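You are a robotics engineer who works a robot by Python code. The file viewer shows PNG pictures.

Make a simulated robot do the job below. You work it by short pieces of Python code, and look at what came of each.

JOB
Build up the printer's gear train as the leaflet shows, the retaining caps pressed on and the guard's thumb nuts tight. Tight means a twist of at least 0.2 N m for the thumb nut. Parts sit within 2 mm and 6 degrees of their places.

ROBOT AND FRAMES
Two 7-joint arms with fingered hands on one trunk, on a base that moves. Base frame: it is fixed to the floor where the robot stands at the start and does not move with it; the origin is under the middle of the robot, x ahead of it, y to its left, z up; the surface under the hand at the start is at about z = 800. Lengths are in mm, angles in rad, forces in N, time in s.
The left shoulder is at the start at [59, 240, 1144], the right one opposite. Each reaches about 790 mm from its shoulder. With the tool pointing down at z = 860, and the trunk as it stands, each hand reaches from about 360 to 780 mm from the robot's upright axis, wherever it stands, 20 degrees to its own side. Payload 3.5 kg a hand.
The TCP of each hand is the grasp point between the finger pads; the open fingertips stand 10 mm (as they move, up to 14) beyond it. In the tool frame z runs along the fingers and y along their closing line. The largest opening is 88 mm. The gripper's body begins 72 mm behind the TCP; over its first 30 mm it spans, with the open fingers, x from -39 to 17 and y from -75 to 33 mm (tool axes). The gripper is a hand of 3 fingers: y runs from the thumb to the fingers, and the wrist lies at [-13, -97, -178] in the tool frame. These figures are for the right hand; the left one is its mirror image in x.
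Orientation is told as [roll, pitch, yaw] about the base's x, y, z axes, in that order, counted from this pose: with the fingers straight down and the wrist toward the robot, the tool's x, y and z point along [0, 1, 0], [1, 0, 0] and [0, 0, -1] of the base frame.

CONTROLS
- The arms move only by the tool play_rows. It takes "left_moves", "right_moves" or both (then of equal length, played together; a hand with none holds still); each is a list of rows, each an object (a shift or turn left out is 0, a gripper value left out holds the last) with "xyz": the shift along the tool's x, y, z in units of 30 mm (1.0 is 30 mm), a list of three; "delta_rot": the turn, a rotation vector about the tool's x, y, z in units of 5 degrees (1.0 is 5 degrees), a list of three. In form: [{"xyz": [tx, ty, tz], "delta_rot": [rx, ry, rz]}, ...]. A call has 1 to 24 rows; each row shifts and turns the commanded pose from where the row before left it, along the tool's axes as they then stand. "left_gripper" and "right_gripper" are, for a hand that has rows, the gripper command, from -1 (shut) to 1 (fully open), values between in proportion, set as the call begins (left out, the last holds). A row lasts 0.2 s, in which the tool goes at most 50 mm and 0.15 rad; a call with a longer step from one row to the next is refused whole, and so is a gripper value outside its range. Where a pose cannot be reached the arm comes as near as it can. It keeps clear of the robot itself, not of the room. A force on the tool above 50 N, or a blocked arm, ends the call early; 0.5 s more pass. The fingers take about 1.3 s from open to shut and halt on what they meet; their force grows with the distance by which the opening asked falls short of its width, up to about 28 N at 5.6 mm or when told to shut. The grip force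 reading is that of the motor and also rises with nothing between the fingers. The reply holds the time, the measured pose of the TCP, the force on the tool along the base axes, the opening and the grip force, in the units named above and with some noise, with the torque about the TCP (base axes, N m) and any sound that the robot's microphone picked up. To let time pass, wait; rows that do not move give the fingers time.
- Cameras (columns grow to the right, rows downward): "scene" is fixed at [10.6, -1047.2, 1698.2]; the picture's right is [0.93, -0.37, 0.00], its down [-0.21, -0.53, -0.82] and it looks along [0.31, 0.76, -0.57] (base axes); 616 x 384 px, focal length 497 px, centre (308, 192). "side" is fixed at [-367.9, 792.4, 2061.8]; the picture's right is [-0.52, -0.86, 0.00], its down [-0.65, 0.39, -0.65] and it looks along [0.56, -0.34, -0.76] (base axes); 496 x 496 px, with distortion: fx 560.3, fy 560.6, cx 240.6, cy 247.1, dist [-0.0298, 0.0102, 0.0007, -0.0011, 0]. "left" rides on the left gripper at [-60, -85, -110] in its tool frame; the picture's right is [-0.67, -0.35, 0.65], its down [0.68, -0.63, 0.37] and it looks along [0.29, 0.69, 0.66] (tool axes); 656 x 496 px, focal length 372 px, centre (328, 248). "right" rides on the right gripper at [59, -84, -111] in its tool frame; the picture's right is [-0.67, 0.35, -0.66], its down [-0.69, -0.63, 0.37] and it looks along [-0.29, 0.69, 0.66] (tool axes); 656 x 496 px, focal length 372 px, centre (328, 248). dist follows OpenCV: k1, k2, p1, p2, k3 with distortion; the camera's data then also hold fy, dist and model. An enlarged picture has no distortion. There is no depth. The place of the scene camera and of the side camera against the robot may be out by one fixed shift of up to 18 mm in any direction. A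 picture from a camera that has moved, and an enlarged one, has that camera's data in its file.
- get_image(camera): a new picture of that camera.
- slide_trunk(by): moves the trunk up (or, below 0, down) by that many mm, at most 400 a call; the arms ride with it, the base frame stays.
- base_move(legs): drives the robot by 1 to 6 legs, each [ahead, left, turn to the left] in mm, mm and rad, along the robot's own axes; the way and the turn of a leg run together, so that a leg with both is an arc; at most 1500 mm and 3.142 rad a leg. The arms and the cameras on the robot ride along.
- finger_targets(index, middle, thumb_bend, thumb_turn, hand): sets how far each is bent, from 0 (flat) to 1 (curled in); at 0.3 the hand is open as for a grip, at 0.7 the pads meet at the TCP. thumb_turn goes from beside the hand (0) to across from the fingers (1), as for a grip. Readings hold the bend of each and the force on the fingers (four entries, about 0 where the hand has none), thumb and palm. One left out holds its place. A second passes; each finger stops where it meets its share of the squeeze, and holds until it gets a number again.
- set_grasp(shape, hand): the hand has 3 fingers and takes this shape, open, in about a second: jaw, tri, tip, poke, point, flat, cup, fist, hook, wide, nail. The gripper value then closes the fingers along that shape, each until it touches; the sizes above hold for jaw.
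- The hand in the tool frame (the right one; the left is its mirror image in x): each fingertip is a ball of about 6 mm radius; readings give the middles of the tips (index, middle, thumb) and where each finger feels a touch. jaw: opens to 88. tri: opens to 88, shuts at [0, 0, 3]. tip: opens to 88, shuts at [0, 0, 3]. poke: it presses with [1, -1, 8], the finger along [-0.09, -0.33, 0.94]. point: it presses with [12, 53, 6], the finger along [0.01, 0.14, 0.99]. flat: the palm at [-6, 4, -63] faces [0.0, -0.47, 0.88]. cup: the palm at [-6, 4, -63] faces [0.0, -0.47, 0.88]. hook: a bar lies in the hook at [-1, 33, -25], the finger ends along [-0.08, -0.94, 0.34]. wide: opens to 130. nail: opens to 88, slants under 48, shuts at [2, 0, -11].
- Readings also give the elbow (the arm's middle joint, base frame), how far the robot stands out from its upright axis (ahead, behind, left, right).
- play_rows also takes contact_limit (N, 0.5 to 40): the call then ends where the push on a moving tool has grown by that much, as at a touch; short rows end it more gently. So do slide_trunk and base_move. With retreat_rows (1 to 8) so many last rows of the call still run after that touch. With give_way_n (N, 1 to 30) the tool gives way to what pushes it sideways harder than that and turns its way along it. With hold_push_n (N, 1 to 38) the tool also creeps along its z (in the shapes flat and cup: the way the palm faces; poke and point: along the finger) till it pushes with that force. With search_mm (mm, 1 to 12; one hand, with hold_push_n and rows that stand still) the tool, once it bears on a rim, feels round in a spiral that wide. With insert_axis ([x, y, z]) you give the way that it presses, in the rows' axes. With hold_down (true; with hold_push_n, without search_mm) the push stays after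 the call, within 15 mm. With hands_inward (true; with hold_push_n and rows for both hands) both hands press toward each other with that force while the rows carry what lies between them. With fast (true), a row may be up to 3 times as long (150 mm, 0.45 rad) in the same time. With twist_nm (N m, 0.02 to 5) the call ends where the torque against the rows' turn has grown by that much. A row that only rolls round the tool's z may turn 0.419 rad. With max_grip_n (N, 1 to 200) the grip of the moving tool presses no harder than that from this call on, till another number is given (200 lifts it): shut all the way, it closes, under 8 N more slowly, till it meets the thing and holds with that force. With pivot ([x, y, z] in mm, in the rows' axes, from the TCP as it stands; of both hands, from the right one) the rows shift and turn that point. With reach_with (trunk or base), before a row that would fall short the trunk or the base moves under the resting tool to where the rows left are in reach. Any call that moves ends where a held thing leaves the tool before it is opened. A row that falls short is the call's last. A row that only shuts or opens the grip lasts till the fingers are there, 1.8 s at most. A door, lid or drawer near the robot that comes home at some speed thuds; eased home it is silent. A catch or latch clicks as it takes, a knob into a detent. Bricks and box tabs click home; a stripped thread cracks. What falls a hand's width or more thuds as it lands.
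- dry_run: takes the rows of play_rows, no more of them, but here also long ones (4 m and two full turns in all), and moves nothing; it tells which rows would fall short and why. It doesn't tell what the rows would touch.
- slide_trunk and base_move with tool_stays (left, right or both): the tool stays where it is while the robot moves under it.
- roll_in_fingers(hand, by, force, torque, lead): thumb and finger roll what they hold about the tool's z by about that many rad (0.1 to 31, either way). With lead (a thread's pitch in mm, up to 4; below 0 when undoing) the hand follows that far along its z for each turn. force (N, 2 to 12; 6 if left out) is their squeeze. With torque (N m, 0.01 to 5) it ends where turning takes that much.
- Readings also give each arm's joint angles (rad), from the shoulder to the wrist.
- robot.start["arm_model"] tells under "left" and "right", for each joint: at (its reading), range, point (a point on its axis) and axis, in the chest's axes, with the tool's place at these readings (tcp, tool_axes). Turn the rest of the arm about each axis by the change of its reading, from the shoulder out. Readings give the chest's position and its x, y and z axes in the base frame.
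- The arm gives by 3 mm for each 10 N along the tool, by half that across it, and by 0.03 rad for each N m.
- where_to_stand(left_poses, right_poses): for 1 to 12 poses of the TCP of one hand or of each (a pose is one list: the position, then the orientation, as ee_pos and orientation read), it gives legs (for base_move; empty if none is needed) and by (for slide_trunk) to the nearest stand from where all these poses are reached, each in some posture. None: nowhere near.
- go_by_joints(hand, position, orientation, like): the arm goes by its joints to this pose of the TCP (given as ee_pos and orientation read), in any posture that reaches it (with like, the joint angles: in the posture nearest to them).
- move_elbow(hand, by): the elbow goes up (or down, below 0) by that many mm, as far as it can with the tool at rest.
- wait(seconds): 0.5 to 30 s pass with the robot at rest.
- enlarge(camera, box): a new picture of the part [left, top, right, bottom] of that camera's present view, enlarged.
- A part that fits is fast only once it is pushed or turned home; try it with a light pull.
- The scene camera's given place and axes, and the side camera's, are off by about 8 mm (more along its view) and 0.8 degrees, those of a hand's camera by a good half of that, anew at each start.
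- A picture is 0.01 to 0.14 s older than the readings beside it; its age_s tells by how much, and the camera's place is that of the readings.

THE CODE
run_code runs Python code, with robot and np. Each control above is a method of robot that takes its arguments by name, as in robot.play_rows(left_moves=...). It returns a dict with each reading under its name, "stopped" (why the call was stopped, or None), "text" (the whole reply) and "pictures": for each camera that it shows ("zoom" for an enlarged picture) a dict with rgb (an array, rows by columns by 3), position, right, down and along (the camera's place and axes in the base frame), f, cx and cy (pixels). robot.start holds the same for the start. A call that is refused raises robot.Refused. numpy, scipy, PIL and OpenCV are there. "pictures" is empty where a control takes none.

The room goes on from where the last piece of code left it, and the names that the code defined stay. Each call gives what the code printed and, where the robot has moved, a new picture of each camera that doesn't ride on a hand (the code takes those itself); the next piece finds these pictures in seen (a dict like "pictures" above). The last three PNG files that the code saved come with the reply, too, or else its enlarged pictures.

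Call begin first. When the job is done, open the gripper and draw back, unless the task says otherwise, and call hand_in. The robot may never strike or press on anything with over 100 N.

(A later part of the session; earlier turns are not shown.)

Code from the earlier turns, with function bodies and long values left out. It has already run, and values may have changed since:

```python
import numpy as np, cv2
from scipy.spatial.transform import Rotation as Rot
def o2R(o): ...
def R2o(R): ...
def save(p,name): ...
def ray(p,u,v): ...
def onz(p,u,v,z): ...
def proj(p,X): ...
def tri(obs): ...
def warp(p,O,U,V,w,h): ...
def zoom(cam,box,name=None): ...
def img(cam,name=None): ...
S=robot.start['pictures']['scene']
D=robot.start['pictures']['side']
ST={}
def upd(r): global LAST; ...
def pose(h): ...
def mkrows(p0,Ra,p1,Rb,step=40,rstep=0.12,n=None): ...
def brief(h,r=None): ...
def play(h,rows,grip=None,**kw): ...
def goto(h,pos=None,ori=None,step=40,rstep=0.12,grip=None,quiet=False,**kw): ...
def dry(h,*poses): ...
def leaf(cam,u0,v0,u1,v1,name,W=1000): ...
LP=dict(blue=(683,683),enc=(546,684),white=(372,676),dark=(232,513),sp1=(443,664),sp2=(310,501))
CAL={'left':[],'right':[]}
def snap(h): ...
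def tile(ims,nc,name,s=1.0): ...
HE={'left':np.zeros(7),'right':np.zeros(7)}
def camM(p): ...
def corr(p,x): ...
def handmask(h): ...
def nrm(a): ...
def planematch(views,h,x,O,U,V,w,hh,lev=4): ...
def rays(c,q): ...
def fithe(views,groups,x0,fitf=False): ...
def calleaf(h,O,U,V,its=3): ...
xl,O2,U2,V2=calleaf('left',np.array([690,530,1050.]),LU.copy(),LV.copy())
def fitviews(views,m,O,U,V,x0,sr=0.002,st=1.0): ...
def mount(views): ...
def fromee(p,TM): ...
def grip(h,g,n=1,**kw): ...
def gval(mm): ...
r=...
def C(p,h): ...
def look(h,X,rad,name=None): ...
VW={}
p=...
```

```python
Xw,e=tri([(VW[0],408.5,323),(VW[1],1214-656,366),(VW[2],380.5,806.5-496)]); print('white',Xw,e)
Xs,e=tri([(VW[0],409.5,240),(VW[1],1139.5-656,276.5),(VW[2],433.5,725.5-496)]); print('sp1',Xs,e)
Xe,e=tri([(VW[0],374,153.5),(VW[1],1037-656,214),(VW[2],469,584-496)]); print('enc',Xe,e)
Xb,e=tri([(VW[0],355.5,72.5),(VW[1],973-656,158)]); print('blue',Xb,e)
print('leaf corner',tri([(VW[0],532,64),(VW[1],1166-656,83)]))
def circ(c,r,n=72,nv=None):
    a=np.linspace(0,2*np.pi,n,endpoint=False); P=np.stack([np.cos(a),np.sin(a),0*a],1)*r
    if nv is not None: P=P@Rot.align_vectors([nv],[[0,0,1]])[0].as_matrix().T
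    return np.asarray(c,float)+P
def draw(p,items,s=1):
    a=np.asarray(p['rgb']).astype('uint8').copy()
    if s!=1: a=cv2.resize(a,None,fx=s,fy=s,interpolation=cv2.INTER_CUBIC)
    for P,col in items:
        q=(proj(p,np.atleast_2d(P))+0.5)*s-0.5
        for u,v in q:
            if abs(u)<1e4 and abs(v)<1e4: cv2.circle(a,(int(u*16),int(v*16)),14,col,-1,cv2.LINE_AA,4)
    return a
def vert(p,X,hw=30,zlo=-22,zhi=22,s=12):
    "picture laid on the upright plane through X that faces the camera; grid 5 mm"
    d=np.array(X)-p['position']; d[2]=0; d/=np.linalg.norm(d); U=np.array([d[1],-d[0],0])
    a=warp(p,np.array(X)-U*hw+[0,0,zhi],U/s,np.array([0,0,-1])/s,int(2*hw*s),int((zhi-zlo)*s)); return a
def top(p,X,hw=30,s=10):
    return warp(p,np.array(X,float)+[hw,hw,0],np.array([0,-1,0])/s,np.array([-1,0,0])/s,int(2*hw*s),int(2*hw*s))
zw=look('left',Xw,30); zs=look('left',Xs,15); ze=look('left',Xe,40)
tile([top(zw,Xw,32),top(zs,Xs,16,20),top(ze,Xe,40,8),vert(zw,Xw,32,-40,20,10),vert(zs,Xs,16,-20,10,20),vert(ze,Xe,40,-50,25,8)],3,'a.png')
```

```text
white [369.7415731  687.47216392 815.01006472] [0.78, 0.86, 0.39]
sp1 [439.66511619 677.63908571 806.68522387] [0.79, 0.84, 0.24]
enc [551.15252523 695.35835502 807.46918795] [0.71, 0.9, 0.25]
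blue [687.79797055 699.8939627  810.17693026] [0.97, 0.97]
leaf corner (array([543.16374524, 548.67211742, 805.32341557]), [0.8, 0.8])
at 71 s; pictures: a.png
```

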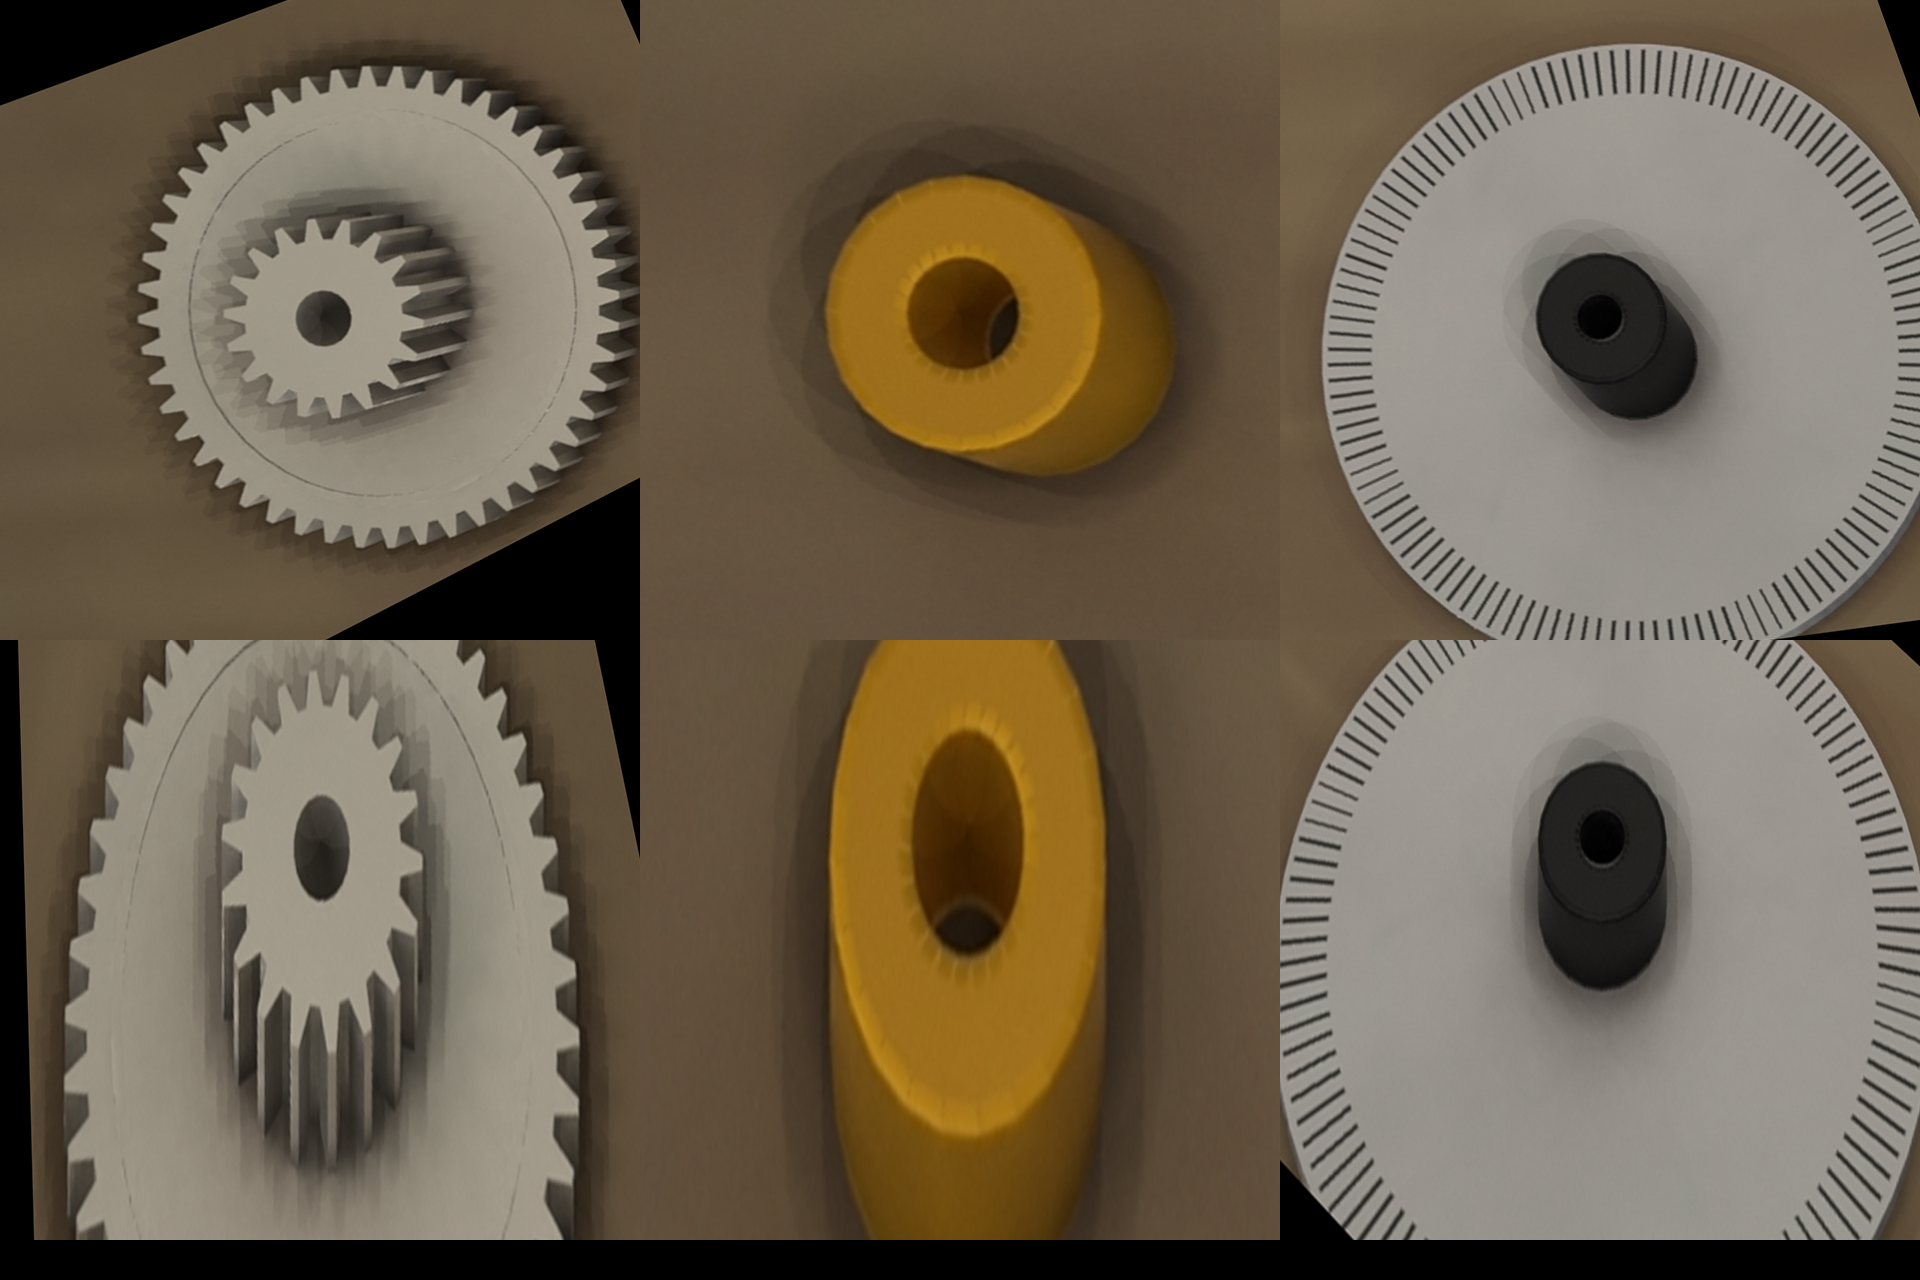

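```python
posesR=[([430,-60,1090],[0,0,0]),([420,-160,1020],[0,0,-0.4]),([420,-60,1000],[0,-0.3,0.0]),([420,0,1020],[0,0,0.4]),([420,-140,1020],[-0.35,0,-0.1]),([420,-80,1020],[0.3,0,-0.1]),([390,-130,1000],[0,0.3,-0.2]),([400,-170,1020],[0,-0.1,-0.8]),([440,-60,960],[0,0,-0.1]),([420,-140,1000],[0,0,0.7]),([400,-100,1050],[0,-0.3,0.3])]
for P in posesR:
    t=dry('right',P).split('\n')[0]
    if 'every' not in t: print(P,t); continue
    r=goto('right',*P,quiet=True)
    if r['stopped']: break
    CAL['right'].append(snap('right'))
tile(CAL['right'],4,'a.png',0.6)
xr,O1,U1,V1=calleaf('right',np.array([728,80,1050.]),U2.copy(),V2.copy())
mr=planematch(CAL['right'],'right',xr,O1,U1*.5,V1*.5,800,570,lev=1)
xr2=fitviews(CAL['right'],mr,O1,U1,V1,xr); HE['right']=xr2
```

```text
([420, -60, 1000], [0, -0.3, 0.0]) right hand would fall short: row 3 (row 3: joint 4, 5 at its end (1 is at the shoulder); short by 7.0 mm and 0.035 rad; another posture of the arm reaches the last pose; with reach_with the robot looks for a place from which the rows are in reach)
([420, -140, 1000], [0, 0, 0.7]) right hand would fall short: row 3, 4 (row 3: joint 7 at its end (1 is at the shoulder); short by 5.0 mm and 0.052 rad; another posture of the arm reaches the last pose; with reach_with the robot looks for a place from which the rows are in reach)
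n 1470 med 0.386 p90 1.048 x [ 0.0145 -0.0027  0.0065  0.8485  7.4525 -0.7747  0.    ]
n 2149 med 0.455 p90 1.436 x [ 0.0132 -0.0028  0.0059  0.6946  6.7826 -0.6099  0.    ]
n 2158 med 0.451 p90 1.436 x [ 0.0131 -0.0029  0.0059  0.7081  6.7608 -0.6127  0.    ]
n 2158 med 0.464 p90 1.404 x [ 0.0126 -0.0026  0.006   0.5984  6.5272 -1.6347  0.0029]
med 0.026 p90 0.077 [ 0.0125  0.001   0.0057 -1.0763  6.2788 -1.1097  0.0098 -0.0014  3.5575]
[ 0.2 -1.1  1.8] [ 0.07 -0.92  0.09]
[-0.7  0.7  0.7] [ 0.28 -0.6   0.1 ]
[ 1.3 -0.2  0.1] [-0.07  0.62  0.51]
[-0.4 -0.8 -0.5] [ 0.23  0.15 -0.02]
[-0.5 -0.5  1.2] [-0.49 -0.46 -0.31]
[ 0.   0.7 -1.4] [-0.61  1.59 -0.26]
[-0.1  0.2 -0.3] [0.29 0.23 0.92]
[ 0.5  0.  -1.2] [-0.22 -0.31 -0.61]
[-0.6  1.   0. ] [ 0.23  0.18 -0.66]
at 90 s; pictures: scene, side, a.png
```

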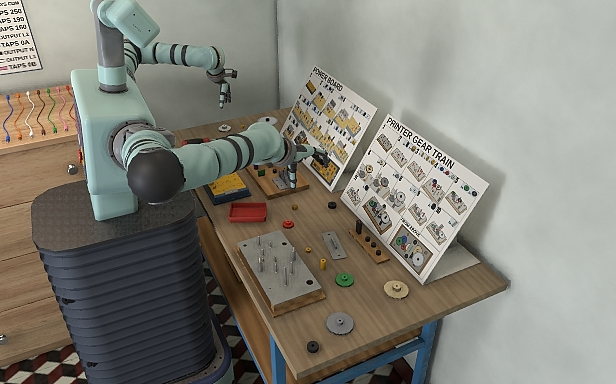

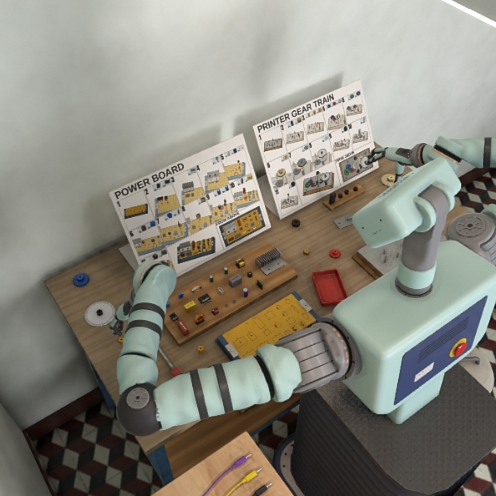

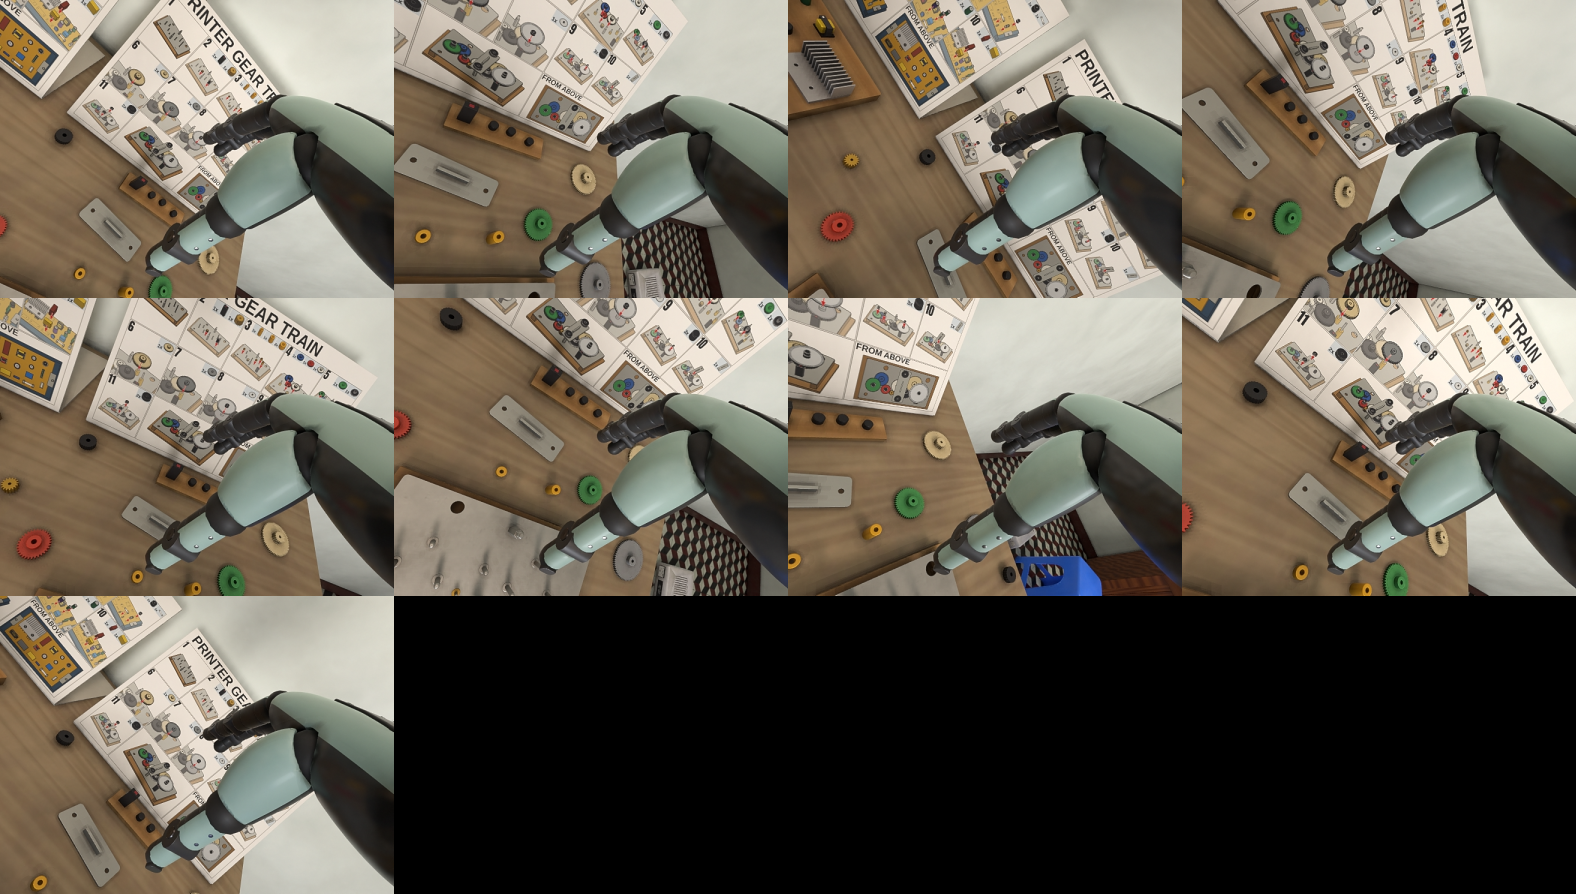

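```python
goto('right',[330,-80,1080],[0,0.15,0.1]); p=snap('right'); CAL['right'].append(p)
def ortho(p,z=799,x0=180,x1=660,y0=-460,y1=260,s=2,grid=True):
    a=warp(p,[x1,y1,z],np.array([0,-1,0])/s,np.array([-1,0,0])/s,int((y1-y0)*s),int((x1-x0)*s)).copy()
    if grid:
        for x in range(int(np.ceil(x0/50)*50),int(x1),50):
            cv2.line(a,(0,int((x1-x)*s)),(a.shape[1],int((x1-x)*s)),(255,255,255),1); cv2.putText(a,str(x),(2,int((x1-x)*s)-2),0,0.45,(255,255,0),1)
        for y in range(int(np.ceil(y0/50)*50),int(y1),50):
            cv2.line(a,(int((y1-y)*s),0),(int((y1-y)*s),a.shape[0]),(255,255,255),1); cv2.putText(a,str(y),(int((y1-y)*s)+2,12),0,0.45,(255,255,0),1)
    return a
save(ortho(C(p,'right')),'a.png')
z=zoom('scene',[200,170,440,370]); save(ortho(z),'b.png')
```

```text
right t=91.0 pos [331.2, -78.4, 1081.6] ori [-0.009, 0.143, 0.094] F [1.0, 0.4, 0.1] M [0.0, 0.04, 0.02] open 87.6 grip 0.0 stop=None
at 91 s; pictures: scene, side, a.png, b.png
```

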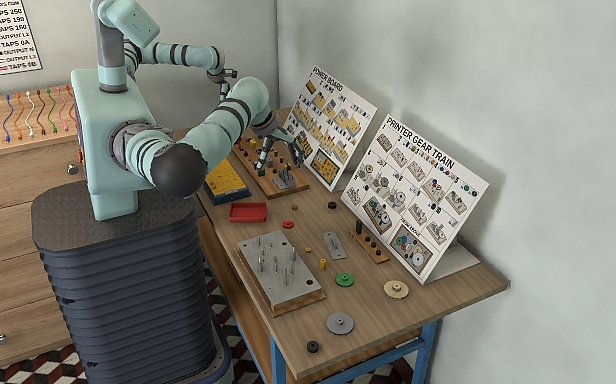

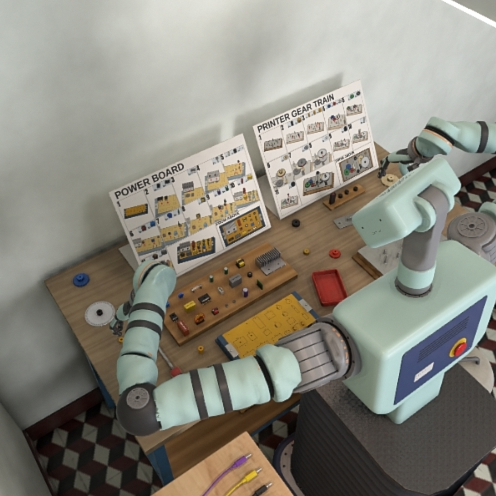

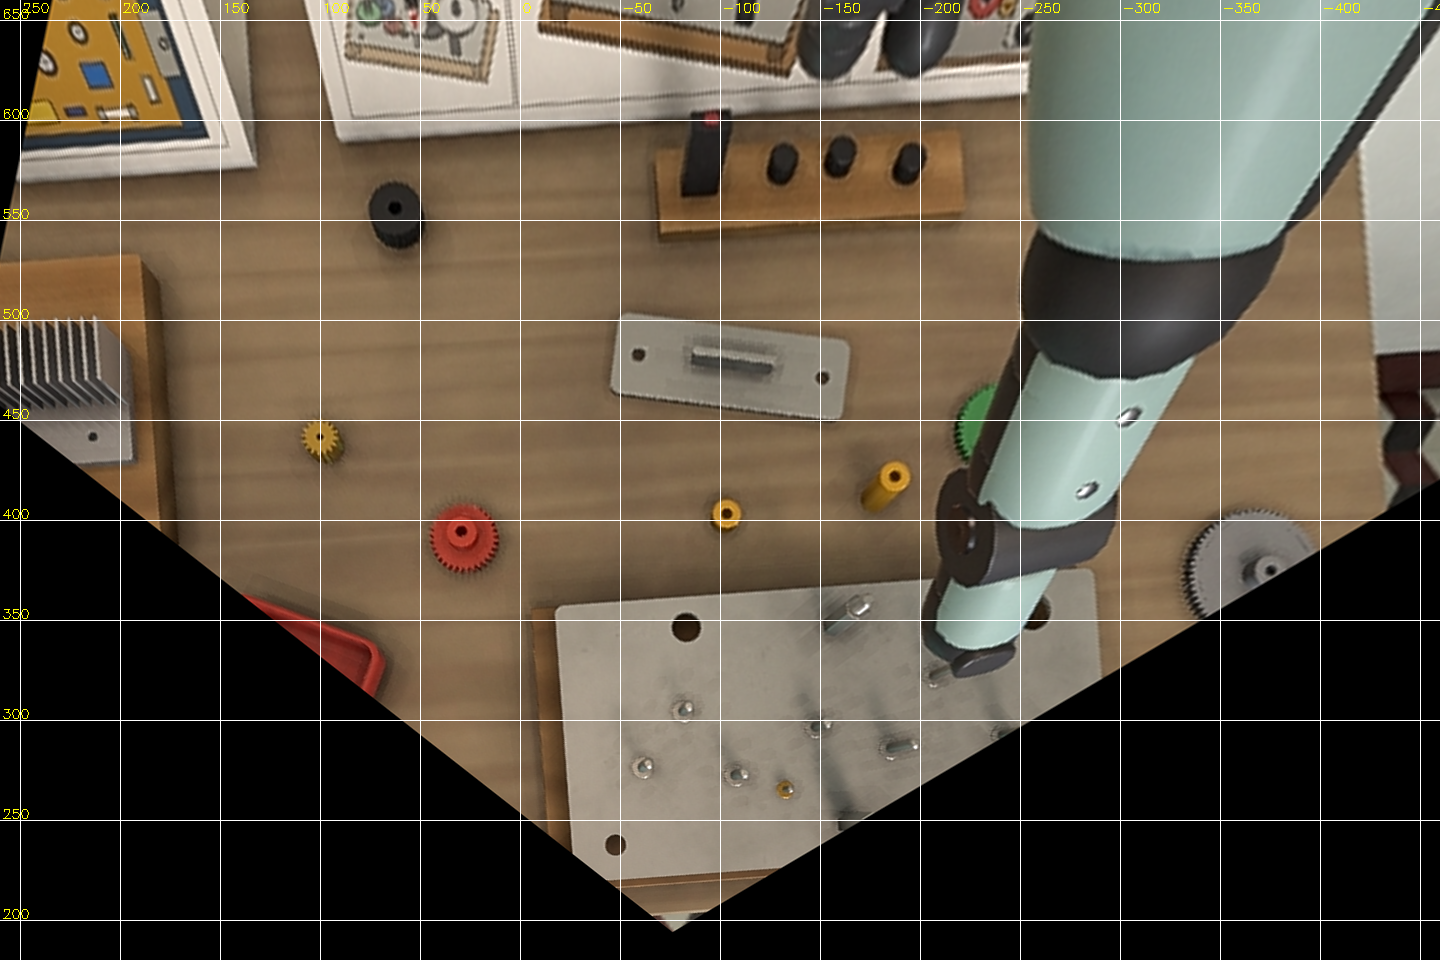

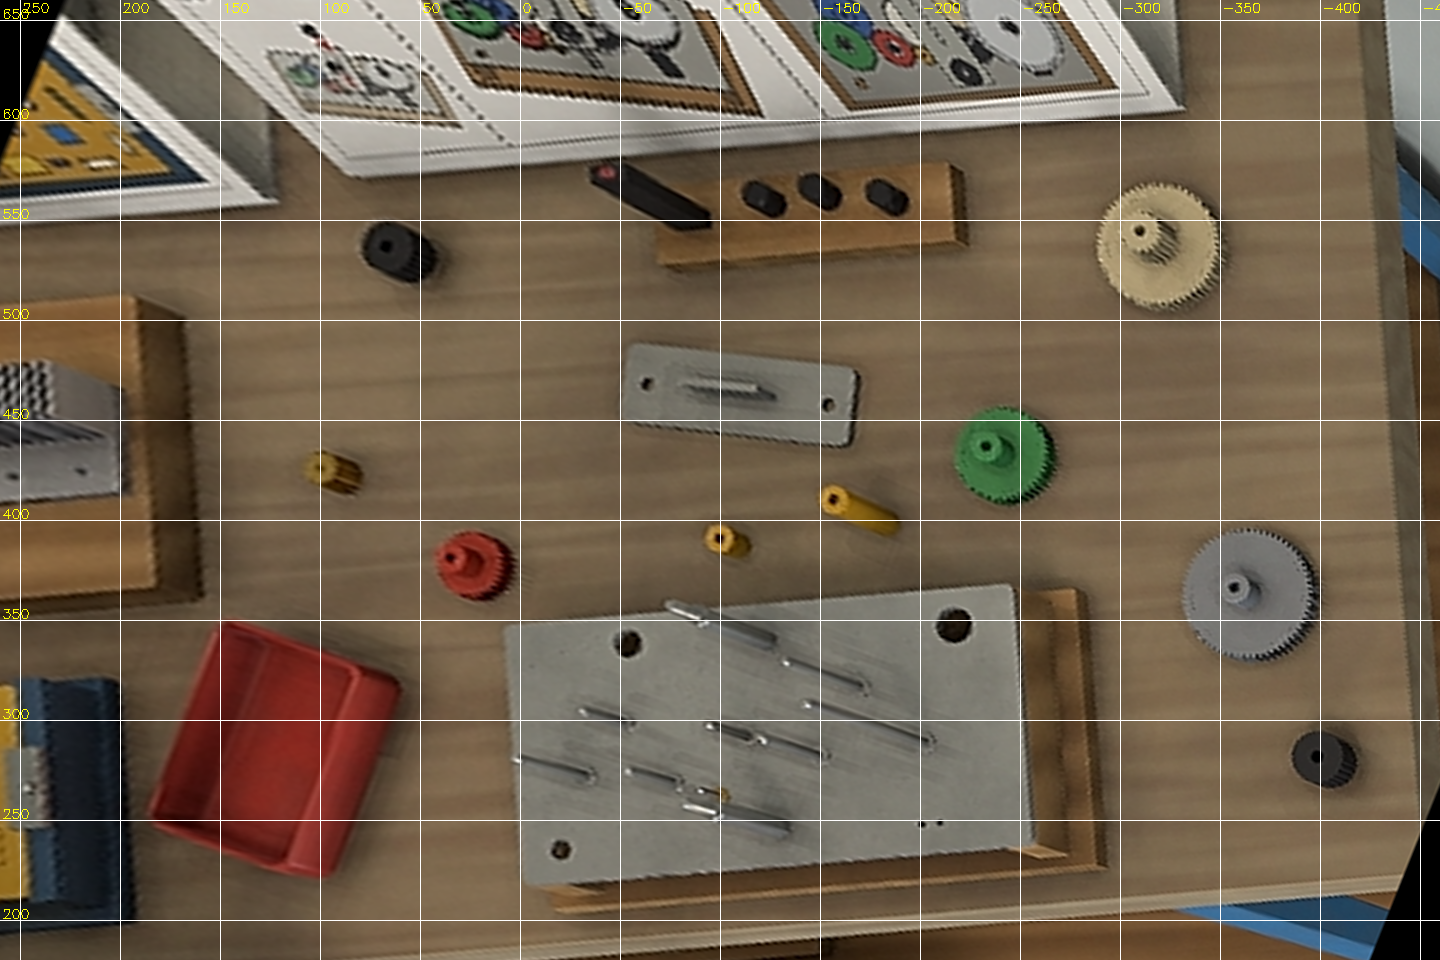

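```python
goto('right',[380,-220,1020],[0,0,-0.2])
print(dry('left',([370,687,860],[0,0,0.6]),([370,687,810],[0,0,0.6]),([370,687,930],[0,0,0.6]),([450,350,930],[0,0,0.1]),([500,115,930],[0,0,-0.4]),([500,115,810],[0,0,-0.4])))
grip('left',gval(34))
goto('left',[369.7,687.5,860],[0,0,0.6])
def tip_world(h):
    p,R=pose(h); return p+np.array(ST[h+'_fingertips'])@R.T
p=C(snap('left'),'left'); z=look('left',Xw,45)
pp,R=pose('left')
save(draw(z,[(circ(Xw,10),(255,0,0)),(Xw,(255,0,0)),(tip_world('left'),(0,255,0))]),'a.png')
```

```text
right t=93.2 pos [379.6, -218.8, 1019.3] ori [0.006, 0.004, -0.198] F [-0.2, 0.8, 0.0] M [0.02, -0.02, -0.01] open 87.6 grip 0.0 stop=None
every row is in reach
left fingertips at the last pose, as now bent (base frame): [[543.0, 90.0, 807.0], [550.0, 102.0, 806.0], [456.0, 135.0, 809.0]]
left t=96.9 pos [371.7, 686.7, 859.1] ori [0.003, 0.007, 0.598] F [0.0, 0.6, -0.2] M [-0.02, -0.04, -0.02] open 35.0 grip 0.0 stop=None
at 97 s; pictures: scene, side, a.png
```

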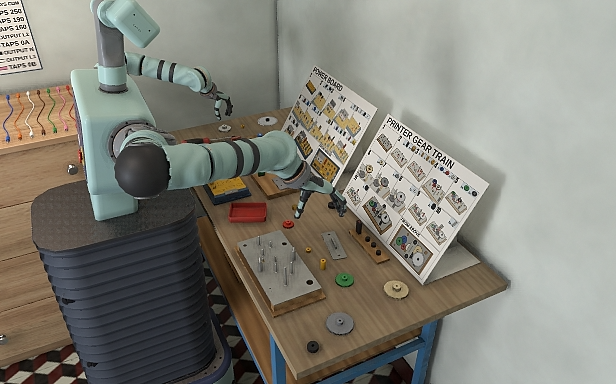

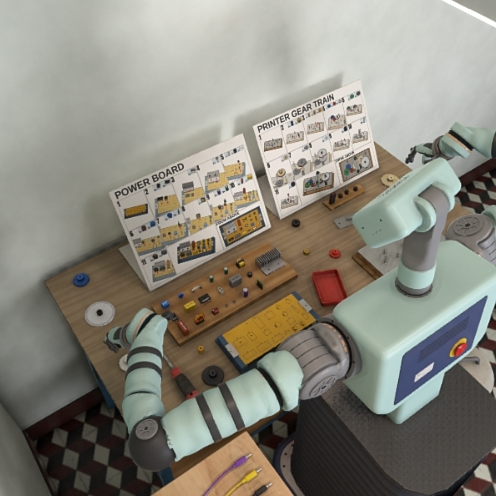

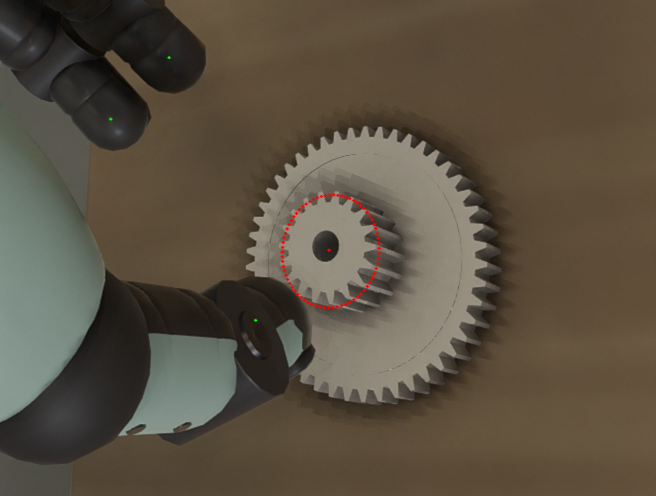

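```python
def shift(h,d,step=40,quiet=False,**kw):
    p0,R=pose(h); return goto(h,p0+np.array(d,float),None,step=step,quiet=quiet,**kw)
X=onz(z,325.5,245.5,815); print(X)
tgt=(X+Xw)/2
goto('left',[tgt[0],tgt[1],828],[0,0,0.6],step=15)
goto('left',[tgt[0],tgt[1],822],[0,0,0.6],step=15)
r=shift('left',[0,0,-16],step=1.5,contact_limit=2.5)
print(r['text'])
z=look('left',Xw,40); save(draw(z,[(circ(Xw,10),(255,0,0)),(tip_world('left'),(0,255,0))]),'a.png')
```

```text
[370.51025693 688.12685867 815.        ]
left t=98.4 pos [367.7, 688.6, 827.7] ori [-0.004, 0.003, 0.601] F [-0.3, 1.1, -0.7] M [-0.01, 0.0, -0.01] open 35.0 grip 0.0 stop=None
left t=98.9 pos [369.5, 687.9, 823.5] ori [0.003, -0.002, 0.601] F [0.2, 1.1, -0.2] M [0.02, -0.01, -0.04] open 35.0 grip 0.0 stop=None
left t=100.8 pos [371.5, 687.2, 817.0] ori [0.003, -0.004, 0.601] F [0.1, 0.4, 1.2] M [0.02, -0.01, 0.0] open 35.0 grip 0.1 stop=stopped in row 7 (left hand): the force on the tool changed by as much as was asked; the commanded pose now lies on the row's line, as far along as the tool got
time: 100.8
left_ee_pos: [371.5, 687.2, 817.0]
left_orientation: [0.003, -0.004, 0.601]
left_wrist_force: [0.1, 0.4, 1.2]
left_moment: [0.02, -0.01, 0.0]
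left_opening: 35.0
left_grasp_force: 0.1
left_shape: tri
left_bend: [0.55, 0.55, 0.53, 1.0]
left_finger forces: [0.1, 1.4, 0.1, 0.1, 0.1, 0.1]
left_fingertips: [[-6.3, 23.3, 3.1], [8.9, 22.5, 3.2], [0.6, -23.0, 2.3]]
left_touch: [-, [8.8, 21.6, 10.8], -]
left_joint angles: [0.159, 1.37, -0.36, 1.943, 0.949, -1.243, 1.62]
left_elbow: [23.0, 735.4, 1072.6]
right_ee_pos: [379.8, -218.8, 1019.2]
right_orientation: [0.006, 0.004, -0.198]
right_wrist_force: [-0.8, 0.3, 0.2]
right_moment: [0.02, -0.01, 0.03]
right_opening: 87.6
right_grasp_force: 0.1
right_shape: jaw
right_bend: [0.3, 0.3, 0.3, 0.97]
right_finger forces: [0.0, 0.1, 0.0, 0.0, 0.0, 0.0]
right_fingertips: [[4.5, 49.0, 2.0], [-10.2, 49.7, 2.9], [-0.9, -49.8, 1.1]]
right_joint angles: [1.286, 2.18, -1.285, 2.281, -2.047, 0.949, -2.461]
right_elbow: [20.3, -311.9, 1271.9]
left joints allow a turn about the tool's z of: [0.524, -1.047]
trunk travel left (down, up): [-224.0, 230.0]
robot x, y, heading: [-40.8, 200.0, 0.063]
stands out: [489.0, 246.0, 601.0, 583.0]
chest position: [-27.2, 197.8, 1147.5]
chest axes: [[0.9878, 0.0639, -0.1422], [-0.0645, 0.9979, 0.0001], [0.1419, 0.0091, 0.9898]]
stopped in row 7 (left hand): the force on the tool changed by as much as was asked; the commanded pose now lies on the row's line, as far along as the tool got
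at 101 s; pictures: scene, side, a.png
```

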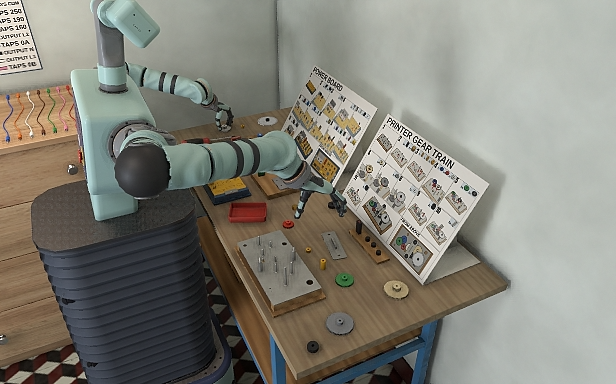

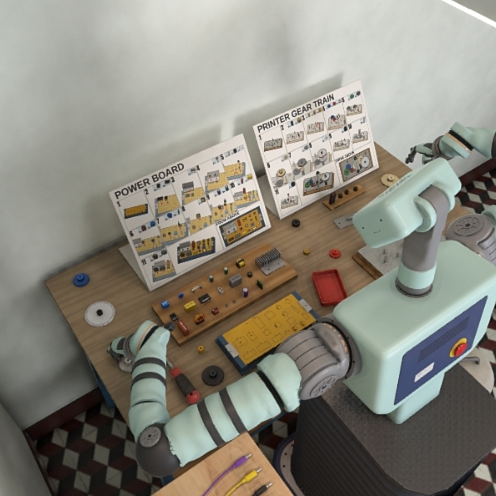

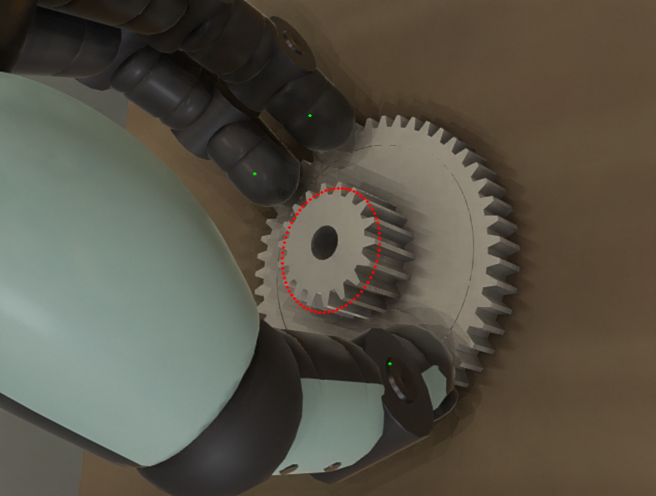

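```python
def fin(h): return 'tips %s f %s touch %s'%(ST[h+'_fingertips'],ST[h+'_finger forces'],LAST.get(h+'_touch'))
shift('left',[-0.8,0.5,1.0])
grip('left',-1,2,max_grip_n=10); print(brief('left'),fin('left'))
z1=look('left',Xw,40)
shift('left',[0,0,30],step=8); print(fin('left'))
z2=look('left',Xw+[0,0,30],40)
tile([z1,z2],2,'a.png')
```

```text
left t=101.5 pos [370.1, 688.0, 815.6] ori [0.003, -0.002, 0.601] F [0.3, -0.5, -0.5] M [0.02, -0.01, 0.0] open 35.0 grip 0.0 stop=None
left t=103.1 pos [370.2, 688.0, 815.5] ori [0.003, -0.002, 0.601] F [-0.2, -0.6, -0.7] M [0.02, 0.02, 0.01] open 11.3 grip 10.1 stop=None tips [[-7.8, 9.7, 2.7], [7.4, 10.0, 2.6], [0.7, -11.7, 1.9]] f [4.7, 4.8, 0.0, 0.0, 8.8, 0.1] touch [[-5.6, 6.9, 3.0], [3.9, 7.4, 3.9], [1.5, -9.1, 2.8]]
left t=104.3 pos [370.6, 687.1, 847.0] ori [0.001, -0.004, 0.601] F [0.8, 0.7, -1.4] M [0.02, 0.02, -0.01] open 10.3 grip 10.1 stop=None
tips [[-8.7, 9.8, 3.5], [7.4, 10.0, 2.6], [-1.3, -11.6, 2.1]] f [5.4, 4.5, 0.1, 0.0, 9.2, 0.1] touch [[-6.0, 7.6, 2.9], [3.7, 8.1, 3.8], [0.3, -9.1, 2.9]]
at 104 s; pictures: scene, side, a.png
```

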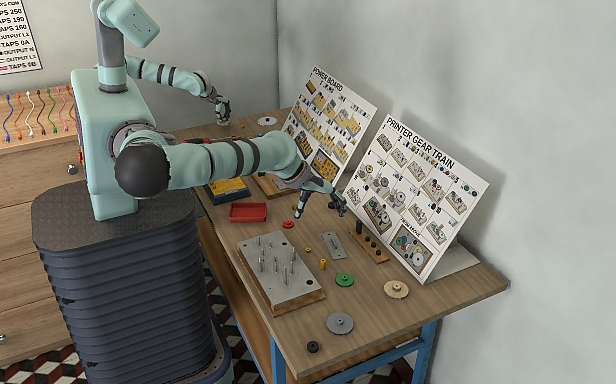

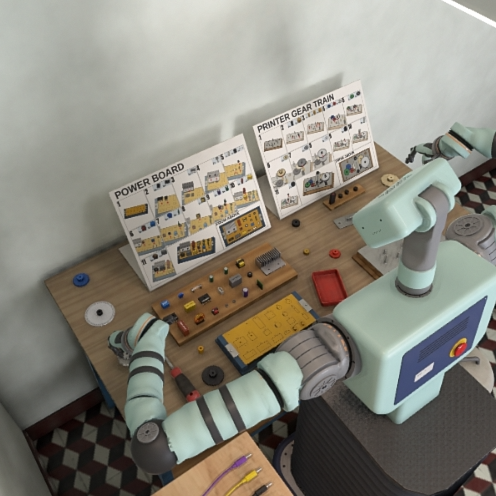

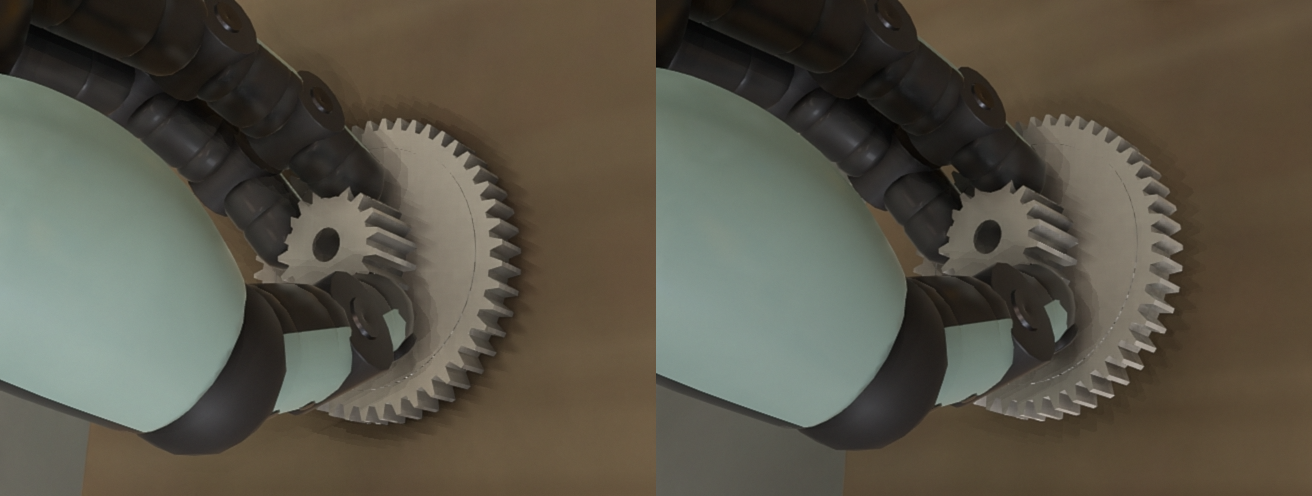

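```python
goto('left',[370,660,950],[0,0,0.6])
goto('left',[440,350,950],[0,0,0.1])
goto('left',[500,118,930],[0,0,-0.4])
goto('left',[500,118,850],[0,0,-0.4]); print(fin('left'))
print(dry('right',([430,-60,900],[0,0,1.0])))
z2=look('left',pose('left')[0]-[0,0,10],60,'a.png')
```

```text
left t=105.3 pos [369.1, 660.2, 950.2] ori [0.003, -0.004, 0.601] F [0.2, 1.6, -0.4] M [0.0, -0.01, 0.01] open 10.3 grip 9.9 stop=None
left t=107.4 pos [440.8, 349.4, 950.0] ori [-0.006, 0.001, 0.1] F [0.2, -1.5, -0.2] M [-0.04, -0.01, 0.01] open 10.4 grip 10.5 stop=None
left t=109.1 pos [501.0, 118.2, 928.4] ori [0.002, 0.006, -0.399] F [0.5, -0.6, 0.5] M [0.02, 0.02, 0.0] open 8.7 grip 9.6 stop=None
left t=110.6 pos [498.6, 120.1, 849.9] ori [0.002, -0.004, -0.398] F [-0.5, 0.7, 0.5] M [-0.01, -0.03, 0.01] open 8.8 grip 10.3 stop=None
tips [[-6.4, 9.0, 2.2], [8.6, 9.1, 3.4], [0.1, -10.0, 2.5]] f [5.8, 4.5, 0.0, 0.0, 8.5, 0.0] touch [[-4.8, 6.9, 3.7], [5.3, 7.5, 2.1], [-0.3, -7.0, 3.2]]
right hand would fall short: row 4, 5, 6 (row 4: joint 3, 7 at its end (1 is at the shoulder); short by 6.0 mm and 0.052 rad; another posture of the arm reaches the last pose; with reach_with the robot looks for a place from which the rows are in reach)
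right fingertips at the last pose, as now bent (base frame): [[453.0, -14.0, 899.0], [466.0, -21.0, 898.0], [404.0, -100.0, 900.0]]
at 111 s; pictures: scene, side, a.png
```

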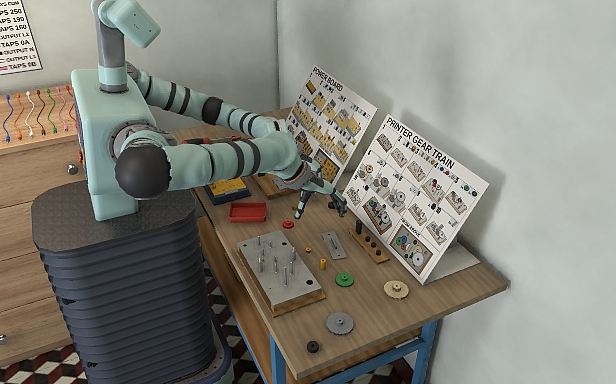

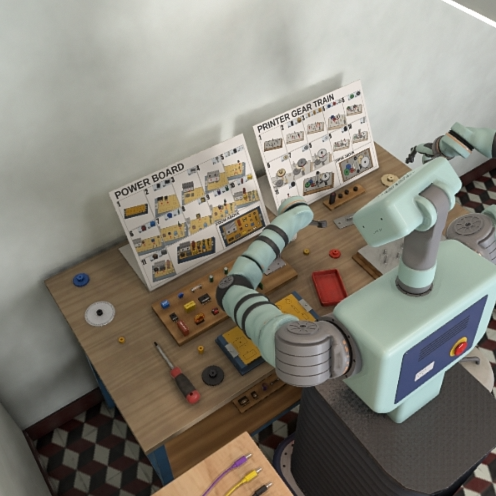

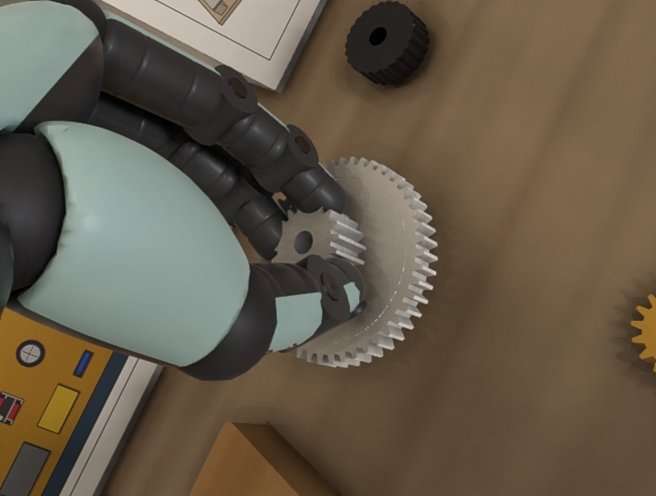

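```python
shift('left',[0,0,-22],step=11)
r=shift('left',[0,0,-14],step=2,contact_limit=3); print(fin('left'))
z1=look('left',pose('left')[0]-[0,0,10],45)
tile([z1],1,'a.png')
```

```text
left t=111.4 pos [499.0, 119.7, 830.1] ori [0.002, -0.002, -0.398] F [0.0, 0.2, -0.3] M [-0.02, -0.02, -0.01] open 8.8 grip 10.5 stop=None
left t=113.6 pos [501.2, 118.3, 815.9] ori [0.002, -0.002, -0.398] F [0.5, 0.5, 2.8] M [0.0, -0.03, -0.02] open 8.8 grip 9.8 stop=stopped in row 7 (left hand): the force on the tool changed by as much as was asked; the commanded pose now lies on the row's line, as far along as the tool got
tips [[-6.4, 9.0, 2.2], [8.6, 9.1, 3.4], [0.1, -10.0, 2.5]] f [6.0, 5.0, 0.0, 0.0, 9.5, 0.1] touch [[-5.0, 7.3, 3.4], [4.7, 7.0, 3.1], [-0.7, -8.4, 3.6]]
at 114 s; pictures: scene, side, a.png
```

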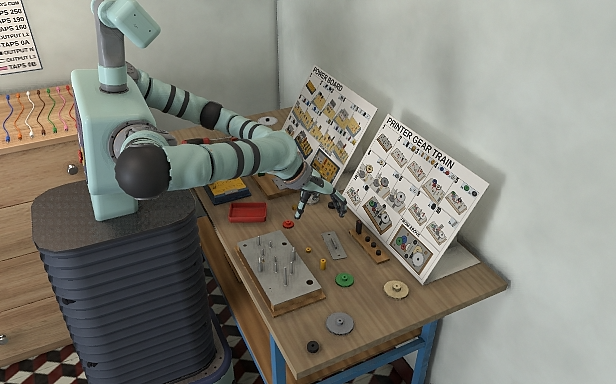

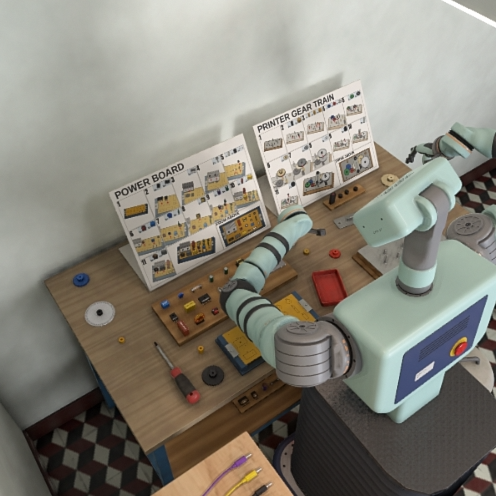

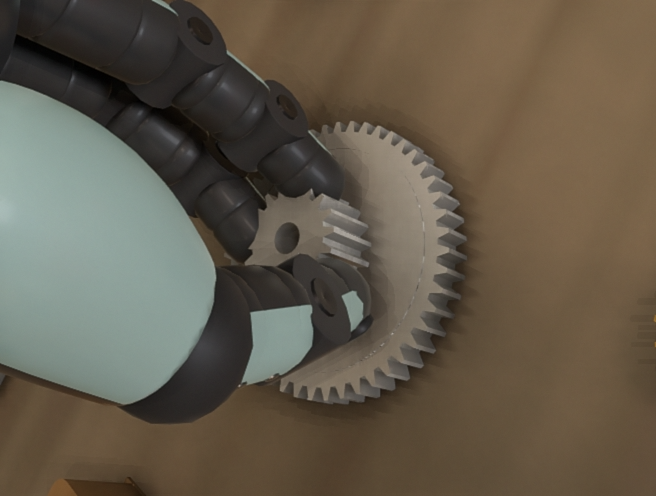

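```python
grip('left',gval(32),2)
shift('left',[0,0,45],step=10)
z1=look('left',[500,118,812],45)
goto('left',[480,130,950],[0,0,-0.4],quiet=True)
goto('left',[400,380,950],[0,0,0.2],quiet=True)
VW={}
for k,P in enumerate([([250,520,920],[0,0,0.6]),([270,540,900],[0,0.15,1.2]),([270,560,900],[0,0,0.1])]):
    t=dry('left',P).split('\n')[0]; print(t)
    if 'every' not in t: continue
    goto('left',*P); p=snap('left'); CAL['left'].append(p); VW[k]=C(p,'left')
tile(list(VW.values())+[z1],2,'a.png')
```

```text
left t=116.7 pos [500.0, 119.4, 861.5] ori [0.002, -0.004, -0.398] F [0.8, 0.6, -0.3] M [-0.01, -0.01, -0.06] open 32.7 grip 0.0 stop=None
left hand would fall short: row 2, 3, 4 (row 2: joint 4 at its end (1 is at the shoulder); short by 16.0 mm and 0.035 rad; the last pose is in reach with the trunk moved by 100.0 mm; with reach_with the robot looks for a place from which the rows are in reach)
left hand would fall short: row 5, 6 (row 5: joint 4, 7 at its end (1 is at the shoulder); short by 9.0 mm and 0.035 rad; another posture of the arm reaches the last pose; with reach_with the robot looks for a place from which the rows are in reach)
left hand would fall short: row 3, 4 (row 3: joint 4 at its end (1 is at the shoulder); short by 38.0 mm and 0.017 rad; another posture of the arm reaches the last pose; with reach_with the robot looks for a place from which the rows are in reach)
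at 120 s; pictures: scene, side, a.png
```

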